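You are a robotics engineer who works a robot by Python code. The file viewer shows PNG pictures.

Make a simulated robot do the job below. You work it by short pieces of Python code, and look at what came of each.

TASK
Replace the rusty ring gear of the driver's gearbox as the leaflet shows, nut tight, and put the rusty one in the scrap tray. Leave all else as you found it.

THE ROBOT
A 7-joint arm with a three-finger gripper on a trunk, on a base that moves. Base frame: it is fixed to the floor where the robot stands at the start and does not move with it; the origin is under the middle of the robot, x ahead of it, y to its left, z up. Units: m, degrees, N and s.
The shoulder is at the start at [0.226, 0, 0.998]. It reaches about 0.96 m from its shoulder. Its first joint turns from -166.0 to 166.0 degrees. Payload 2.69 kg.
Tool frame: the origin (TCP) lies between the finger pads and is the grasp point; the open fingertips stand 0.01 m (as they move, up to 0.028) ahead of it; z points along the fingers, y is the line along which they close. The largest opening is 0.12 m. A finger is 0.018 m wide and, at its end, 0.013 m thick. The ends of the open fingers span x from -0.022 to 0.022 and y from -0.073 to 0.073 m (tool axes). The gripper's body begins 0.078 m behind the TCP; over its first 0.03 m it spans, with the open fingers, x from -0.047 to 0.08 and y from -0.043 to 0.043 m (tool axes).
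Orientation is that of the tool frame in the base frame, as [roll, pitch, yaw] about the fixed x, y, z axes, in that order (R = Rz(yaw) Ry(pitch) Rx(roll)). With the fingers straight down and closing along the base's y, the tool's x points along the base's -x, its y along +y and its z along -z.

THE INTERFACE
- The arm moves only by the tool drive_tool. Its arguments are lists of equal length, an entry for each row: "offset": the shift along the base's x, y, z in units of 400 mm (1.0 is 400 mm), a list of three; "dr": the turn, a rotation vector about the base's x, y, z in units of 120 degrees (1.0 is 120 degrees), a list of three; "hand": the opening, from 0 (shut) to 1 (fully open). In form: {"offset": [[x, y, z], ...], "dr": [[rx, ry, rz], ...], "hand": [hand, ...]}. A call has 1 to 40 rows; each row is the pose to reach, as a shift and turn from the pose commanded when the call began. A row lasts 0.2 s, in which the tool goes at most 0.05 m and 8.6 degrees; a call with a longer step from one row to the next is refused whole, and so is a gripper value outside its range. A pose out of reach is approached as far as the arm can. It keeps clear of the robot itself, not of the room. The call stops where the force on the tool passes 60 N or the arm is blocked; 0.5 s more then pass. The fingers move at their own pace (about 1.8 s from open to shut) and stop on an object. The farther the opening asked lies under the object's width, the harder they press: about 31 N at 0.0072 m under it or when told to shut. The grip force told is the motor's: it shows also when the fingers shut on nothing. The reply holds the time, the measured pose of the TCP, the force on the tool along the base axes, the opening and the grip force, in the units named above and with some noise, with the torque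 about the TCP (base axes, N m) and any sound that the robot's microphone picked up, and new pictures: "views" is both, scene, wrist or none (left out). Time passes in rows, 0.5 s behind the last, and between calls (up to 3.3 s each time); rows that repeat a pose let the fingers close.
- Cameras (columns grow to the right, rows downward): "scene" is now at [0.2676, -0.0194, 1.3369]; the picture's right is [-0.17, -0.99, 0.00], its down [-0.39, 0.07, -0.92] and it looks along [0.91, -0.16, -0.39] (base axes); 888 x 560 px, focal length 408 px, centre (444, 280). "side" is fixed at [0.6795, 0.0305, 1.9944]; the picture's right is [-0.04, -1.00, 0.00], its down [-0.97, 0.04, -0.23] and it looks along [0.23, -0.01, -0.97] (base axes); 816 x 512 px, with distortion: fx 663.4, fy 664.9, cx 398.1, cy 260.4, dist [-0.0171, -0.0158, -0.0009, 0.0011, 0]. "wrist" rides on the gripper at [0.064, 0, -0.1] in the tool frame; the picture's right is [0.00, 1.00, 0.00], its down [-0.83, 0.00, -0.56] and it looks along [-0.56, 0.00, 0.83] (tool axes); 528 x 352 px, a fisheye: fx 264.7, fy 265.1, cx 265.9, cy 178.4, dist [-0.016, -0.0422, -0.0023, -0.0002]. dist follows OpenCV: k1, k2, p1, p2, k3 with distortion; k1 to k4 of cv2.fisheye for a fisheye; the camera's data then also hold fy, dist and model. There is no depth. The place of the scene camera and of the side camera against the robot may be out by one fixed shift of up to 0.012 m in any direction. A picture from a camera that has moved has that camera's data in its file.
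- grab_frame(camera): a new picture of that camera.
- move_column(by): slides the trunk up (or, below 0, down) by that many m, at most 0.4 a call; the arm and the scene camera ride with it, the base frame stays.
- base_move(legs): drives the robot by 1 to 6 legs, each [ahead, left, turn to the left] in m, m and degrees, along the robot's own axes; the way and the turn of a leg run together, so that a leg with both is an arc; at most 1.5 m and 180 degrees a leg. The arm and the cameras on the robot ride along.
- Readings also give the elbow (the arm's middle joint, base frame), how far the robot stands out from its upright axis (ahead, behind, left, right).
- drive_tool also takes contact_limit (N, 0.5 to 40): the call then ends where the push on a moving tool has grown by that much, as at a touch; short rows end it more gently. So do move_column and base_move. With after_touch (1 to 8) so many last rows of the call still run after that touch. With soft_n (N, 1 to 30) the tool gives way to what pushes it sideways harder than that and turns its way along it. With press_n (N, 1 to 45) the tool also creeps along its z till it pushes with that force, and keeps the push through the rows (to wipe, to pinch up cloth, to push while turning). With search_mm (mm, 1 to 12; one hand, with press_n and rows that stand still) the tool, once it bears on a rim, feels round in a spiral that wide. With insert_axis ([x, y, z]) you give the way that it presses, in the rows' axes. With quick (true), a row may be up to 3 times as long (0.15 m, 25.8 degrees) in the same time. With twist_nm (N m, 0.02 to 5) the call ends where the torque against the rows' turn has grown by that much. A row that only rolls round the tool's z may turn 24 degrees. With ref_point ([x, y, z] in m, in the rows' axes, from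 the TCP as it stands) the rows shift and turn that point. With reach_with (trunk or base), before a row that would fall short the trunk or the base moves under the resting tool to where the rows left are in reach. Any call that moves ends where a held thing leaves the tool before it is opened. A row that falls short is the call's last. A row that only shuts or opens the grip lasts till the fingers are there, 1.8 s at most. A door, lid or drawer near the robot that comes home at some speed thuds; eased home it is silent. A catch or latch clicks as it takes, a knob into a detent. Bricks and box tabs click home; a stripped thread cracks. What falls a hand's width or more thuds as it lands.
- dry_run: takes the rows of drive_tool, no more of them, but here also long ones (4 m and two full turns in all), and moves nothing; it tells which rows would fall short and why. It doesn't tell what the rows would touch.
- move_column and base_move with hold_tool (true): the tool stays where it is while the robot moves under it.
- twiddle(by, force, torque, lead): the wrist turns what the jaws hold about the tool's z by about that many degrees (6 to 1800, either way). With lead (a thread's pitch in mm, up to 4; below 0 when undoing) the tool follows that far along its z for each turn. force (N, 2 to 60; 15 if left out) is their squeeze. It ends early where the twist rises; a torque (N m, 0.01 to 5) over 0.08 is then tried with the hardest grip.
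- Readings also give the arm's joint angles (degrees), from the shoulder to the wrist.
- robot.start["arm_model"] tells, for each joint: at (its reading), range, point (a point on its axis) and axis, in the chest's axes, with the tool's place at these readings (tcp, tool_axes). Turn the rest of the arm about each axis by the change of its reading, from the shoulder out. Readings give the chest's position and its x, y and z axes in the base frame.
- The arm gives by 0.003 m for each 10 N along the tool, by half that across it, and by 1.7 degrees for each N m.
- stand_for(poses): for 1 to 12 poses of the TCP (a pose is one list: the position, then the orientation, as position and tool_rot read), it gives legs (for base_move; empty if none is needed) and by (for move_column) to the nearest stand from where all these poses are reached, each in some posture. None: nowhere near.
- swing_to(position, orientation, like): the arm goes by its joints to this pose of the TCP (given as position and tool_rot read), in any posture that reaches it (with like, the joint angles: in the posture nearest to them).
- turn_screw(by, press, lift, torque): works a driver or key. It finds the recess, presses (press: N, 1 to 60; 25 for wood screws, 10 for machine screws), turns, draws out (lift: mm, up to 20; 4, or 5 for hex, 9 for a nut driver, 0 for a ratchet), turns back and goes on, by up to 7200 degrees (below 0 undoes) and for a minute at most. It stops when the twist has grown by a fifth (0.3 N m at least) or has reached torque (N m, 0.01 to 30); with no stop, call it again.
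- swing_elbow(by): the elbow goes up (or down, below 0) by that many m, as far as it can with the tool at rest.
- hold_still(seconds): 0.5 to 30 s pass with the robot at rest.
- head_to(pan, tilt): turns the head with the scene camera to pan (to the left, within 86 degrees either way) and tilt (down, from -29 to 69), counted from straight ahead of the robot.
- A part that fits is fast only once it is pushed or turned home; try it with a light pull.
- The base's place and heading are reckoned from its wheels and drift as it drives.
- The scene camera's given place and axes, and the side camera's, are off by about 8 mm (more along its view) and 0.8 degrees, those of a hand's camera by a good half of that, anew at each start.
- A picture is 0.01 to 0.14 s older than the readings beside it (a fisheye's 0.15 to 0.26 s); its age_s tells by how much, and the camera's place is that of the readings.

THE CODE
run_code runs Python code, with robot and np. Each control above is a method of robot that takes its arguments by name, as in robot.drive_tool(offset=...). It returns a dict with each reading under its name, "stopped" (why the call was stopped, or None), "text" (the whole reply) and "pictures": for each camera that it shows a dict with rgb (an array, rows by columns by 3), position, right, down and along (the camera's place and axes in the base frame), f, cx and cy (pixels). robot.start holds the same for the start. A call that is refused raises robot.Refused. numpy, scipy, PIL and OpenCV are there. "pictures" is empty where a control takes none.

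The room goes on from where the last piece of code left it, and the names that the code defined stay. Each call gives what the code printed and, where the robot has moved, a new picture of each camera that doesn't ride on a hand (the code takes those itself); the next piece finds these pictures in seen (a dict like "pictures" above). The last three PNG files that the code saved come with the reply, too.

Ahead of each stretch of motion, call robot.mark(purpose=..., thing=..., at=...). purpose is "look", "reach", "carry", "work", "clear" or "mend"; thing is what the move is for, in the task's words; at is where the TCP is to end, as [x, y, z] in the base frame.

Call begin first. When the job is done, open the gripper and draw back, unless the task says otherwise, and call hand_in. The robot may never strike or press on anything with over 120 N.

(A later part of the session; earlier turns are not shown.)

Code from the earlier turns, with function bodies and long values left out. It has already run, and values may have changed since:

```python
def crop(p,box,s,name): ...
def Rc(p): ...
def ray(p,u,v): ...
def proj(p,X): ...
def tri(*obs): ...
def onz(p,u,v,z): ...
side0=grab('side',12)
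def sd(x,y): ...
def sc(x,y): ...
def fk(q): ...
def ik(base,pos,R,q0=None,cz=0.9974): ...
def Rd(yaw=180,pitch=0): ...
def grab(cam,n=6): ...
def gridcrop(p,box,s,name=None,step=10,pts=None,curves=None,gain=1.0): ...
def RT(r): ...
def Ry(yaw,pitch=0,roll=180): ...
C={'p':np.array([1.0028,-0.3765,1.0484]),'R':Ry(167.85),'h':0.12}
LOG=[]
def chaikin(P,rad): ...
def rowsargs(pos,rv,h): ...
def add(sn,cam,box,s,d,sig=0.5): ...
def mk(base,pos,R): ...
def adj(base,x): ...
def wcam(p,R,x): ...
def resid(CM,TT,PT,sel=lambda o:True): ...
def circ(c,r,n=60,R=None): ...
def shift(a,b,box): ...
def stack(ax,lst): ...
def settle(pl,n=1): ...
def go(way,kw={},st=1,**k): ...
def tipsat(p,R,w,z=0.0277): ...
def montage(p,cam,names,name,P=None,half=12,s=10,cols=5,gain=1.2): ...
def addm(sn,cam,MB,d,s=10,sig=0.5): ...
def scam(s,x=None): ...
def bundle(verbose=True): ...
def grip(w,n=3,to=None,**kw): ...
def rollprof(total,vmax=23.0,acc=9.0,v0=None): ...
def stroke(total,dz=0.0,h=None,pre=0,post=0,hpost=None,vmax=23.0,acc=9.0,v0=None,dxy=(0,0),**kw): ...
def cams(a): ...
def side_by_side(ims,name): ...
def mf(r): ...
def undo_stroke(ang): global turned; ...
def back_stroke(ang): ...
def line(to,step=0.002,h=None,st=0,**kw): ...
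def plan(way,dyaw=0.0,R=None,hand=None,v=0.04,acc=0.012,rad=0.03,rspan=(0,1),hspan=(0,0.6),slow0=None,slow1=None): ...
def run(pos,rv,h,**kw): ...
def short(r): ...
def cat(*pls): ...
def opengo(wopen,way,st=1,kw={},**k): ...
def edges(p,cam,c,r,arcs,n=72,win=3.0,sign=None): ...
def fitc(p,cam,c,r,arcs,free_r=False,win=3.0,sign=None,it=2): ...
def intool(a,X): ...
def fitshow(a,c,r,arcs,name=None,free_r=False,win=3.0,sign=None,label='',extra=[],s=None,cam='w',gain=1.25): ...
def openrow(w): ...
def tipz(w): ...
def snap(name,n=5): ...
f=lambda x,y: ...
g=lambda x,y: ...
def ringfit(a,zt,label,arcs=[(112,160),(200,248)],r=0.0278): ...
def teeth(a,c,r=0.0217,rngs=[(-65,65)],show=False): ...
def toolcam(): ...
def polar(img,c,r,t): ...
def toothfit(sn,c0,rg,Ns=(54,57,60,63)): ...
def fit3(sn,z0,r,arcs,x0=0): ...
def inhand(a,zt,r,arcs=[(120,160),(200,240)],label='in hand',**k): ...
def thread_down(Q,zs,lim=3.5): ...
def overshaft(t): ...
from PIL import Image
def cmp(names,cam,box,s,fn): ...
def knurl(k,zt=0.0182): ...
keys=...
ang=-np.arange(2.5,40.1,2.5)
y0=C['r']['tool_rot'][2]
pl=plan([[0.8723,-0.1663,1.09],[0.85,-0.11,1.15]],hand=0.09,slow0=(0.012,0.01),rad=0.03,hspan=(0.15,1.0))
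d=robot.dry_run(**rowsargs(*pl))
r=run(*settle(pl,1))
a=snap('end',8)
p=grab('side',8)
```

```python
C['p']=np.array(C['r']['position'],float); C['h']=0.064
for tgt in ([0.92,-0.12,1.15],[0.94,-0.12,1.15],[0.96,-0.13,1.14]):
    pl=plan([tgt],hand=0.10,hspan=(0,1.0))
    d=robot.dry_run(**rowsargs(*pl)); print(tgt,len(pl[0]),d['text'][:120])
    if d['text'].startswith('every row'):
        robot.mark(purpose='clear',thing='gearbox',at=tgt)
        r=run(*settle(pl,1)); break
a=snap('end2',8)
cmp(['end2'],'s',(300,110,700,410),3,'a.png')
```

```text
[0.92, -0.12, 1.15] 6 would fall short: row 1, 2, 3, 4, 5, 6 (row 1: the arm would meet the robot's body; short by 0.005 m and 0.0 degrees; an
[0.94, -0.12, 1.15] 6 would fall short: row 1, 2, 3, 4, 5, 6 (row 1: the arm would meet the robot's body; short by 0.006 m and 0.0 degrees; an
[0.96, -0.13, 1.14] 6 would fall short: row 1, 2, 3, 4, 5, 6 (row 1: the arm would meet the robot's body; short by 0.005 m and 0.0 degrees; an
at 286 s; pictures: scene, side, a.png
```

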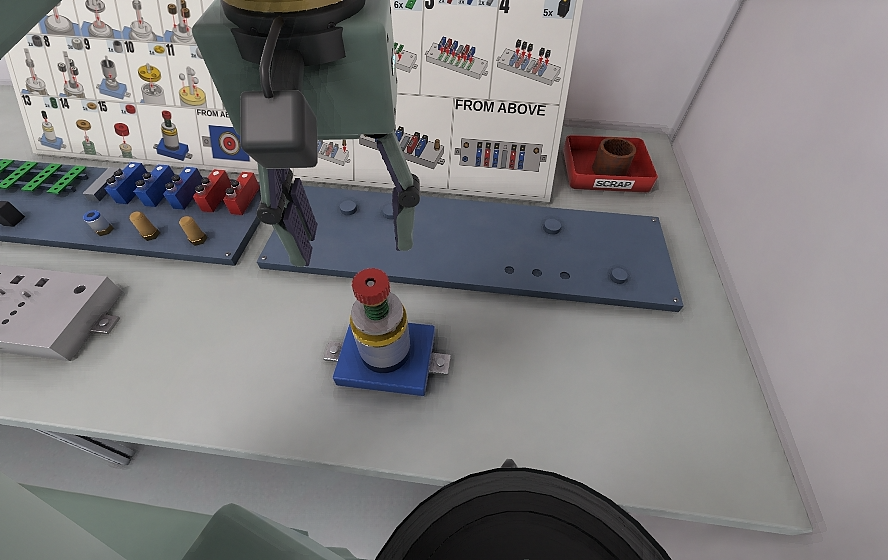

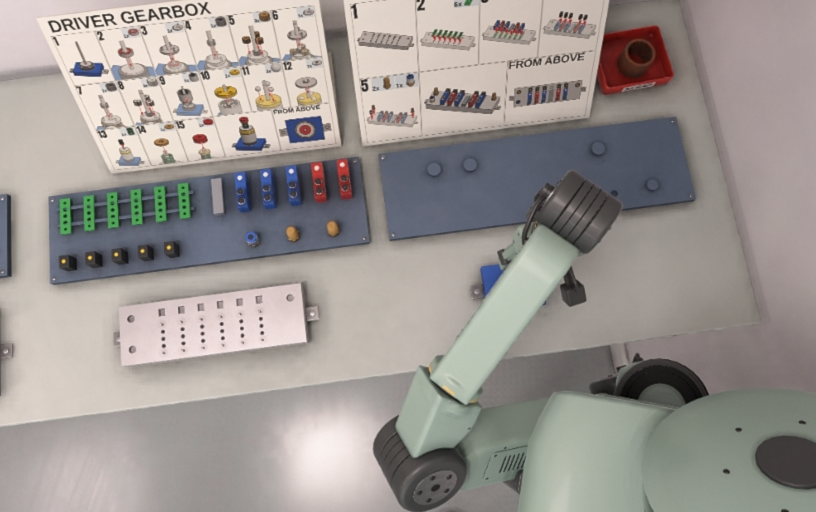

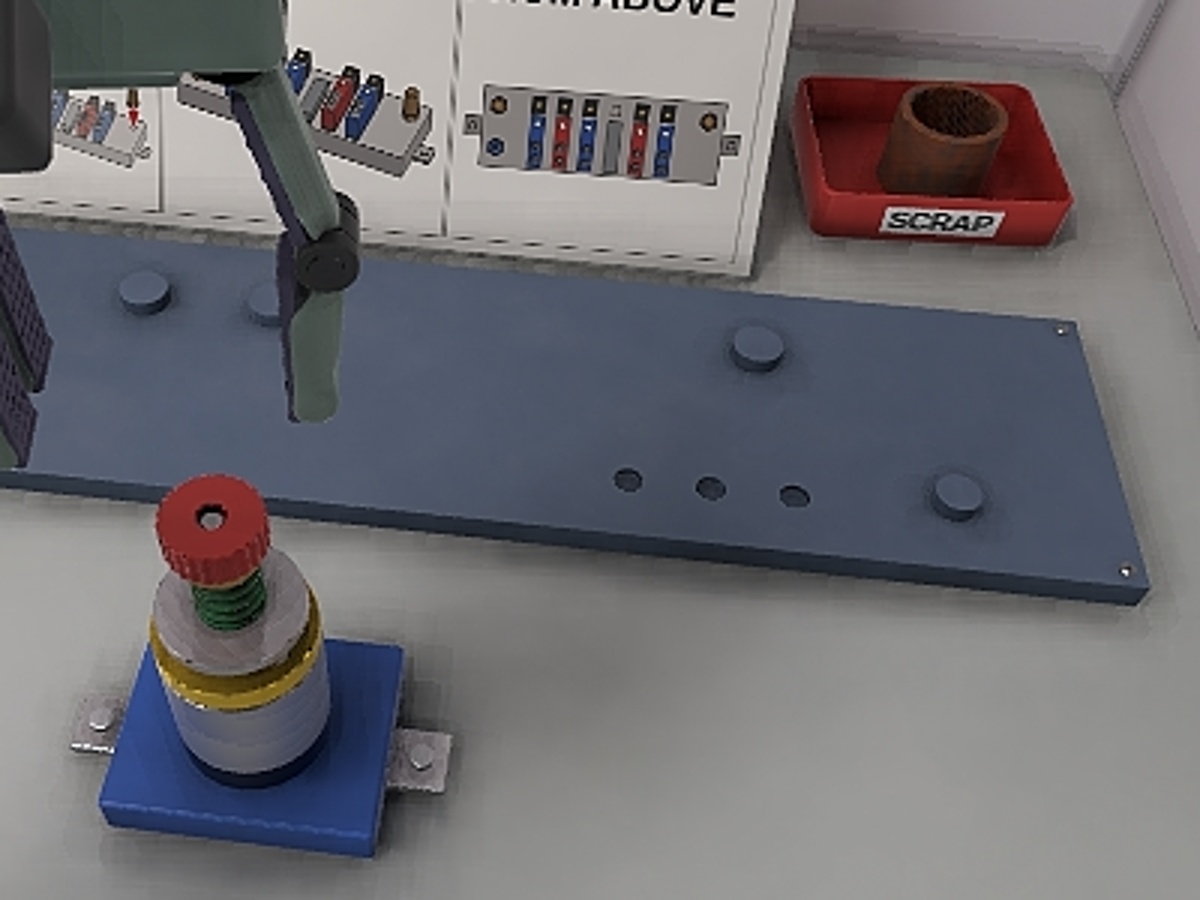

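```python
for way in ([[0.90,-0.04,1.08]],[[0.93,-0.06,1.08]],[[0.96,-0.10,1.08]],[[0.89,-0.14,1.07],[0.93,-0.04,1.08]],[[0.89,-0.15,1.068],[0.97,-0.08,1.08]]):
    pl=plan(way,hand=0.10,hspan=(0,1.0))
    d=robot.dry_run(**rowsargs(*pl)); print(way,len(pl[0]),d['text'][:160])
    if d['text'].startswith('every row'):
        robot.mark(purpose='clear',thing='gearbox',at=way[-1])
        r=run(*settle(pl,1)); break
a=snap('end2',8)
cmp(['end2'],'s',(300,110,700,410),3,'a.png')
```

```text
[[0.9, -0.04, 1.08]] 7 would fall short: row 2, 3, 4, 5, 6, 7 (row 2: the arm would meet the robot's body; short by 0.016 m and 0.0 degrees; another posture of the arm reaches the las
[[0.93, -0.06, 1.08]] 7 would fall short: row 2, 3, 4, 5, 6, 7 (row 2: the arm would meet the robot's body; short by 0.011 m and 0.0 degrees; another posture of the arm reaches the las
[[0.96, -0.1, 1.08]] 6 would fall short: row 4, 5, 6 (row 4: the arm would meet the robot's body; short by 0.031 m and 0.0 degrees; another posture of the arm reaches the last pose; w
[[0.89, -0.14, 1.07], [0.93, -0.04, 1.08]] 7 would fall short: row 4, 5, 6, 7 (row 4: the arm would meet the robot's body; short by 0.01 m and 0.0 degrees; another posture of the arm reaches the last pose;
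[[0.89, -0.15, 1.068], [0.97, -0.08, 1.08]] 7 would fall short: row 6, 7 (row 6: the arm would meet the robot's body; short by 0.013 m and 0.0 degrees; another posture of the arm reaches the last pose; with
at 286 s; pictures: scene, side, a.png
```

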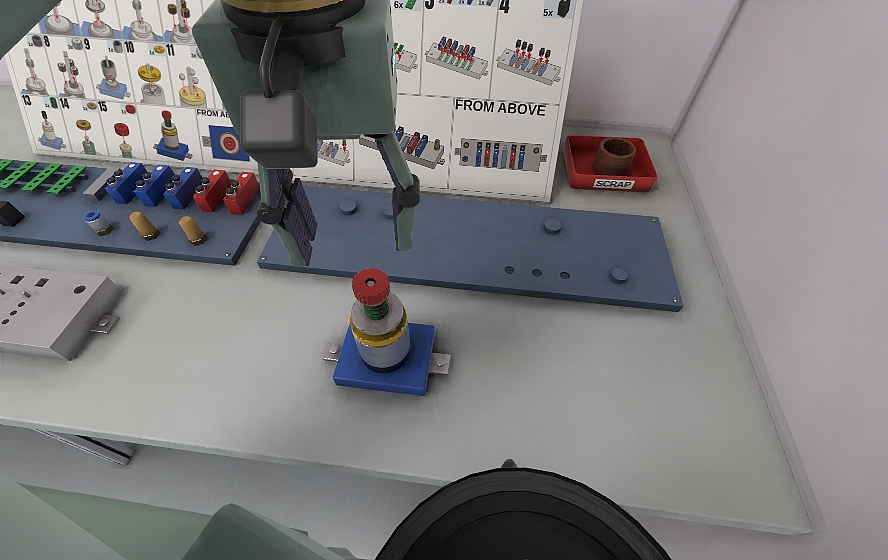

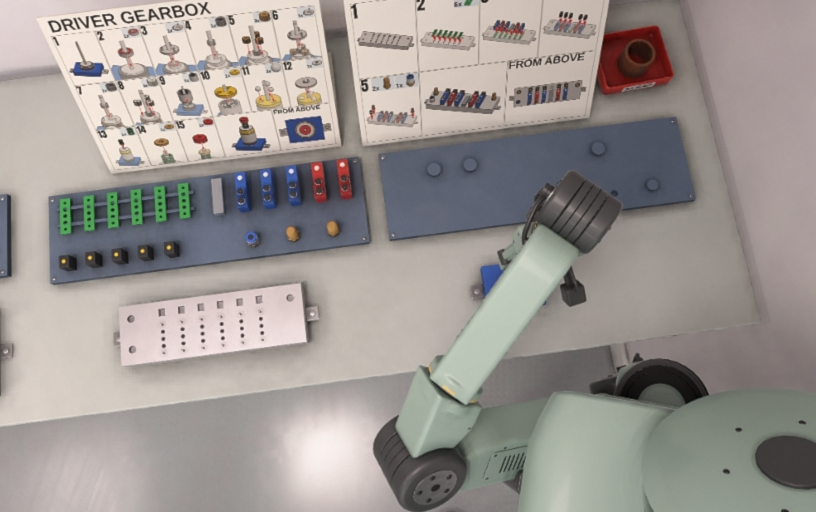

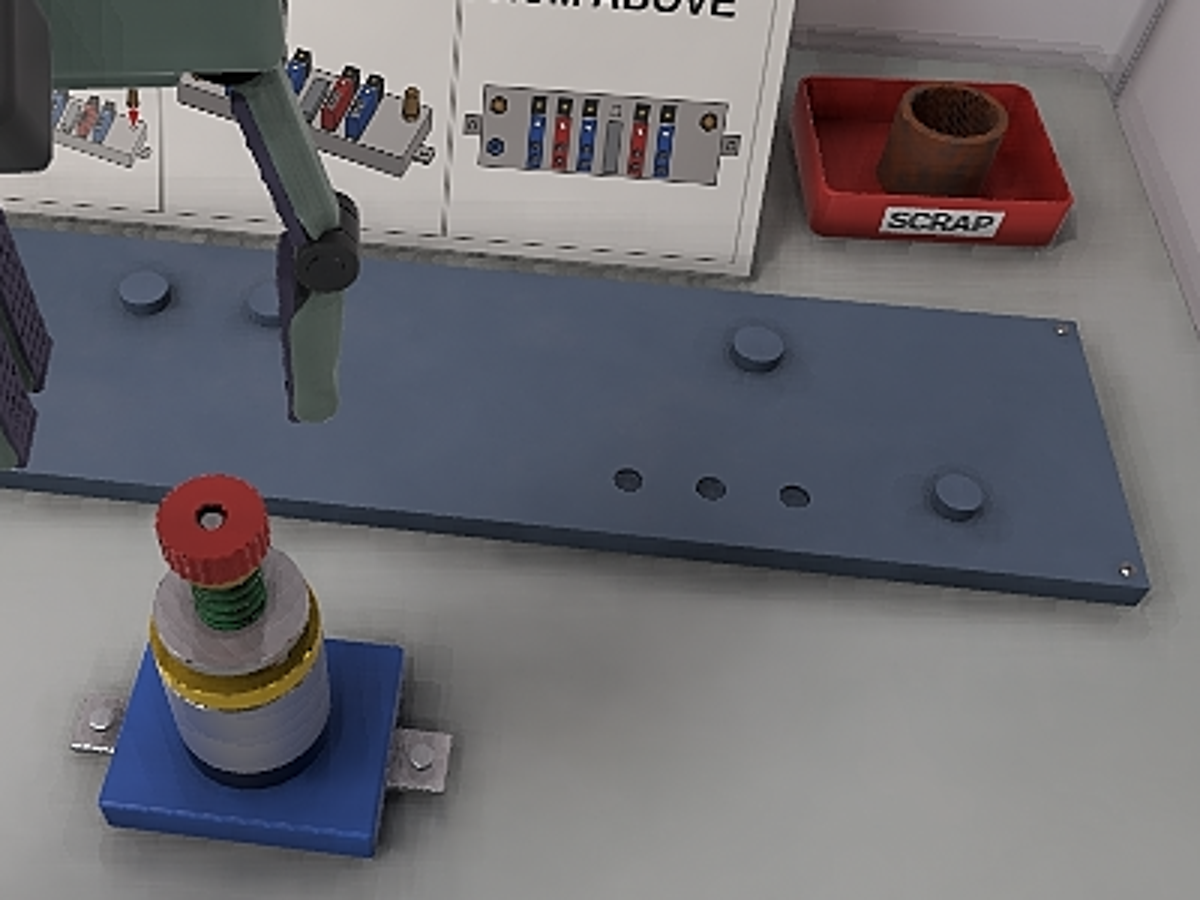

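```python
robot.mark(purpose='clear',thing='gearbox',at=[0.725,-0.128,1.08])
r=robot.base_move(legs=[[-0.15,0,0]])
print(r['text'])
p=grab('side',8); crop(p,(360,10,720,340),3,'a.png')
w=grab('wrist',6); Image.fromarray(w['rgb']).resize((1056,704),Image.BICUBIC).save('b.png')
```

```text
clock: 287.2
position: [0.7273, -0.1306, 1.082]
tool_rot: [-179.9, 0.0, -164.3]
ft_force: [0.0, -0.1, 0.0]
moment: [-0.01, 0.0, 0.04]
width: 0.0641
finger_force: 0.1
joint angles: [-115.3, 109.7, 41.5, 121.3, 43.6, 115.3, 126.3]
elbow: [0.463, 0.0437, 1.1402]
trunk travel left (down, up): [-0.57, 0.043]
robot x, y, heading: [0.2992, -0.2312, -11.9]
stands out: [0.449, 0.306, 0.386, 0.306]
chest position: [0.4199, -0.2609, 0.992]
chest axes: [[0.9778, -0.2096, 0.0004], [0.2096, 0.9778, 0.0], [-0.0004, 0.0001, 1.0]]
head pan, tilt: [24.9, 52.1]
at 287 s; pictures: scene, side, a.png, b.png
```

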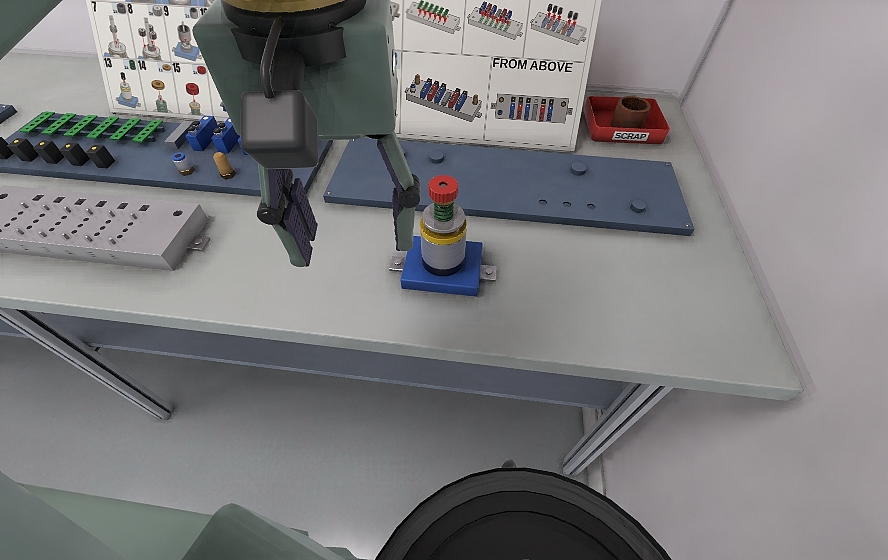

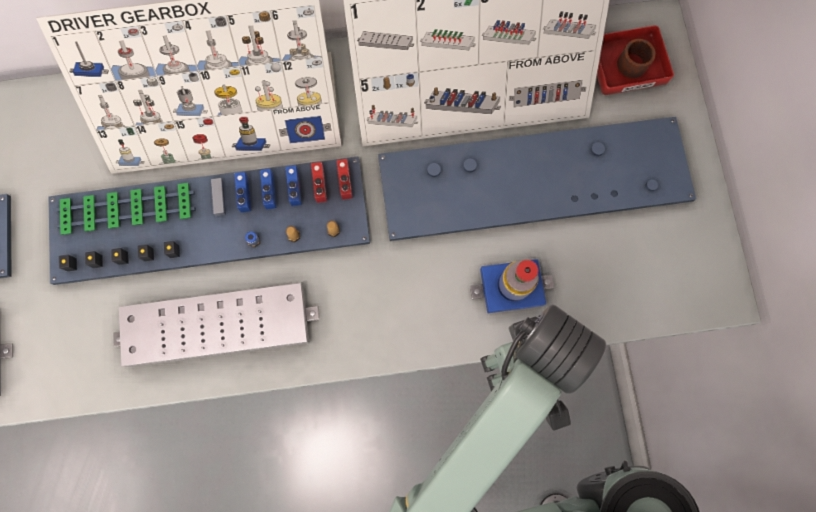

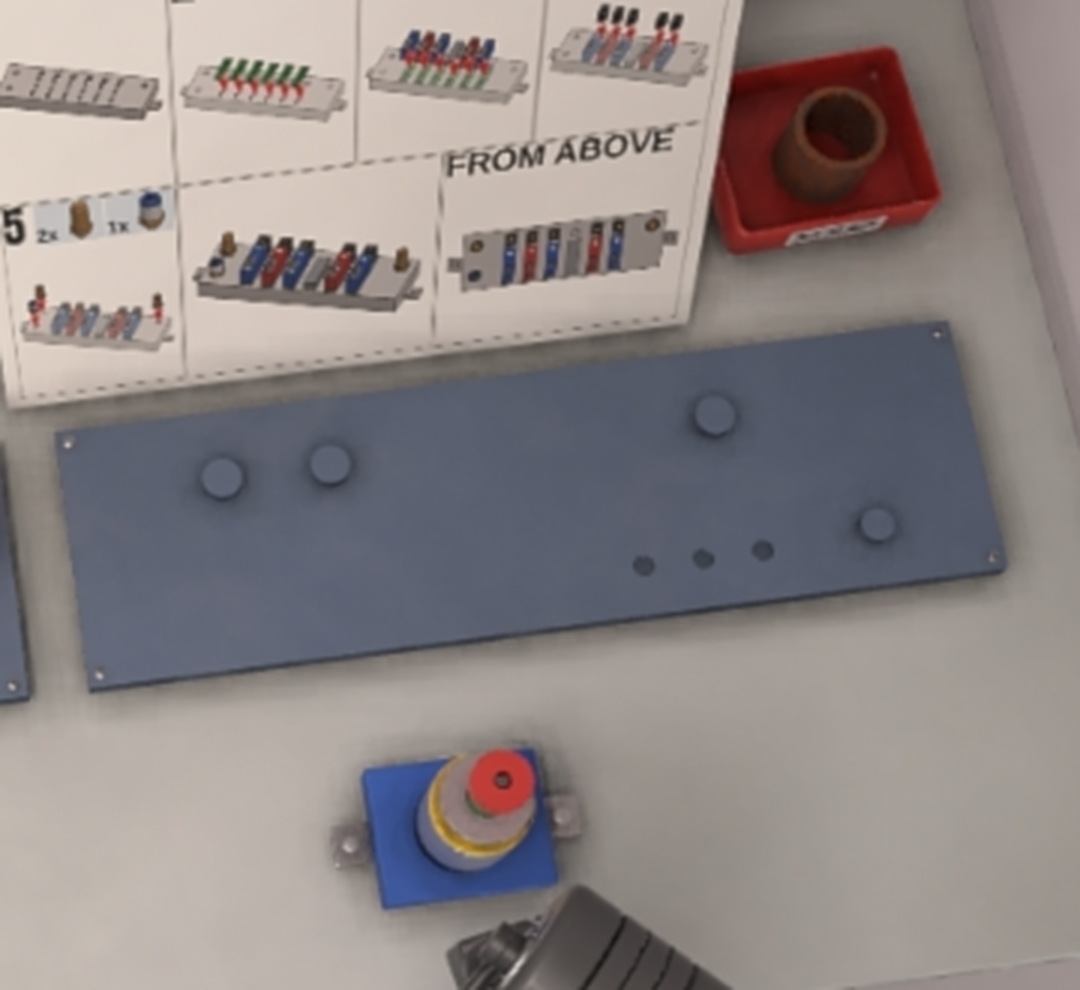

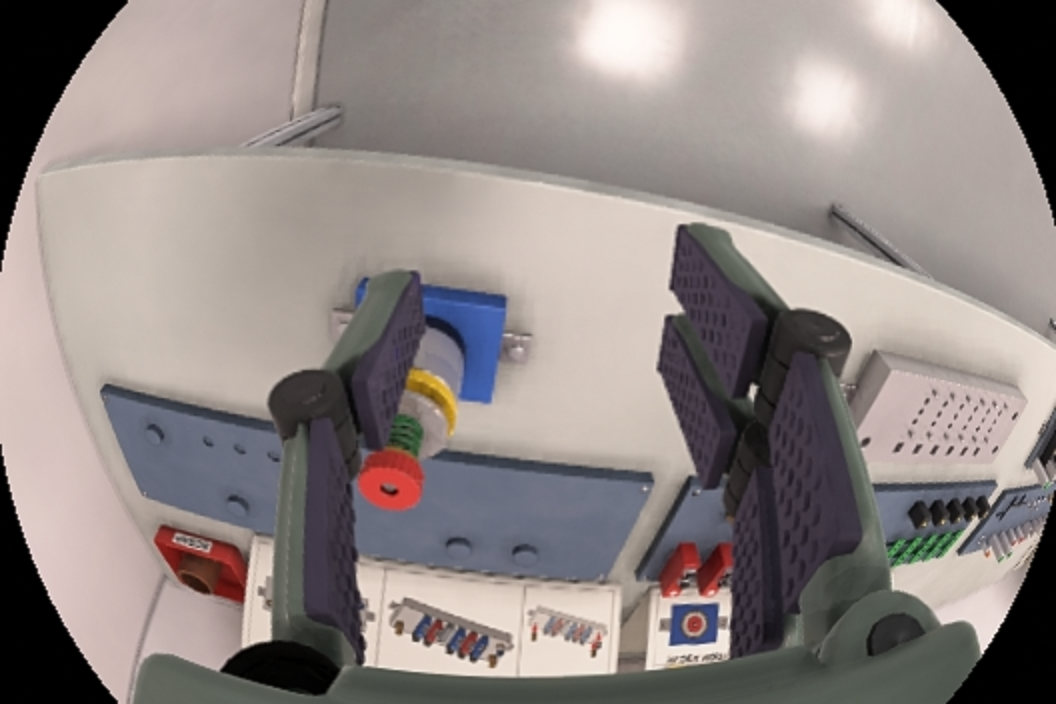

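Request:
hand_in()

```text
Handed in.
```

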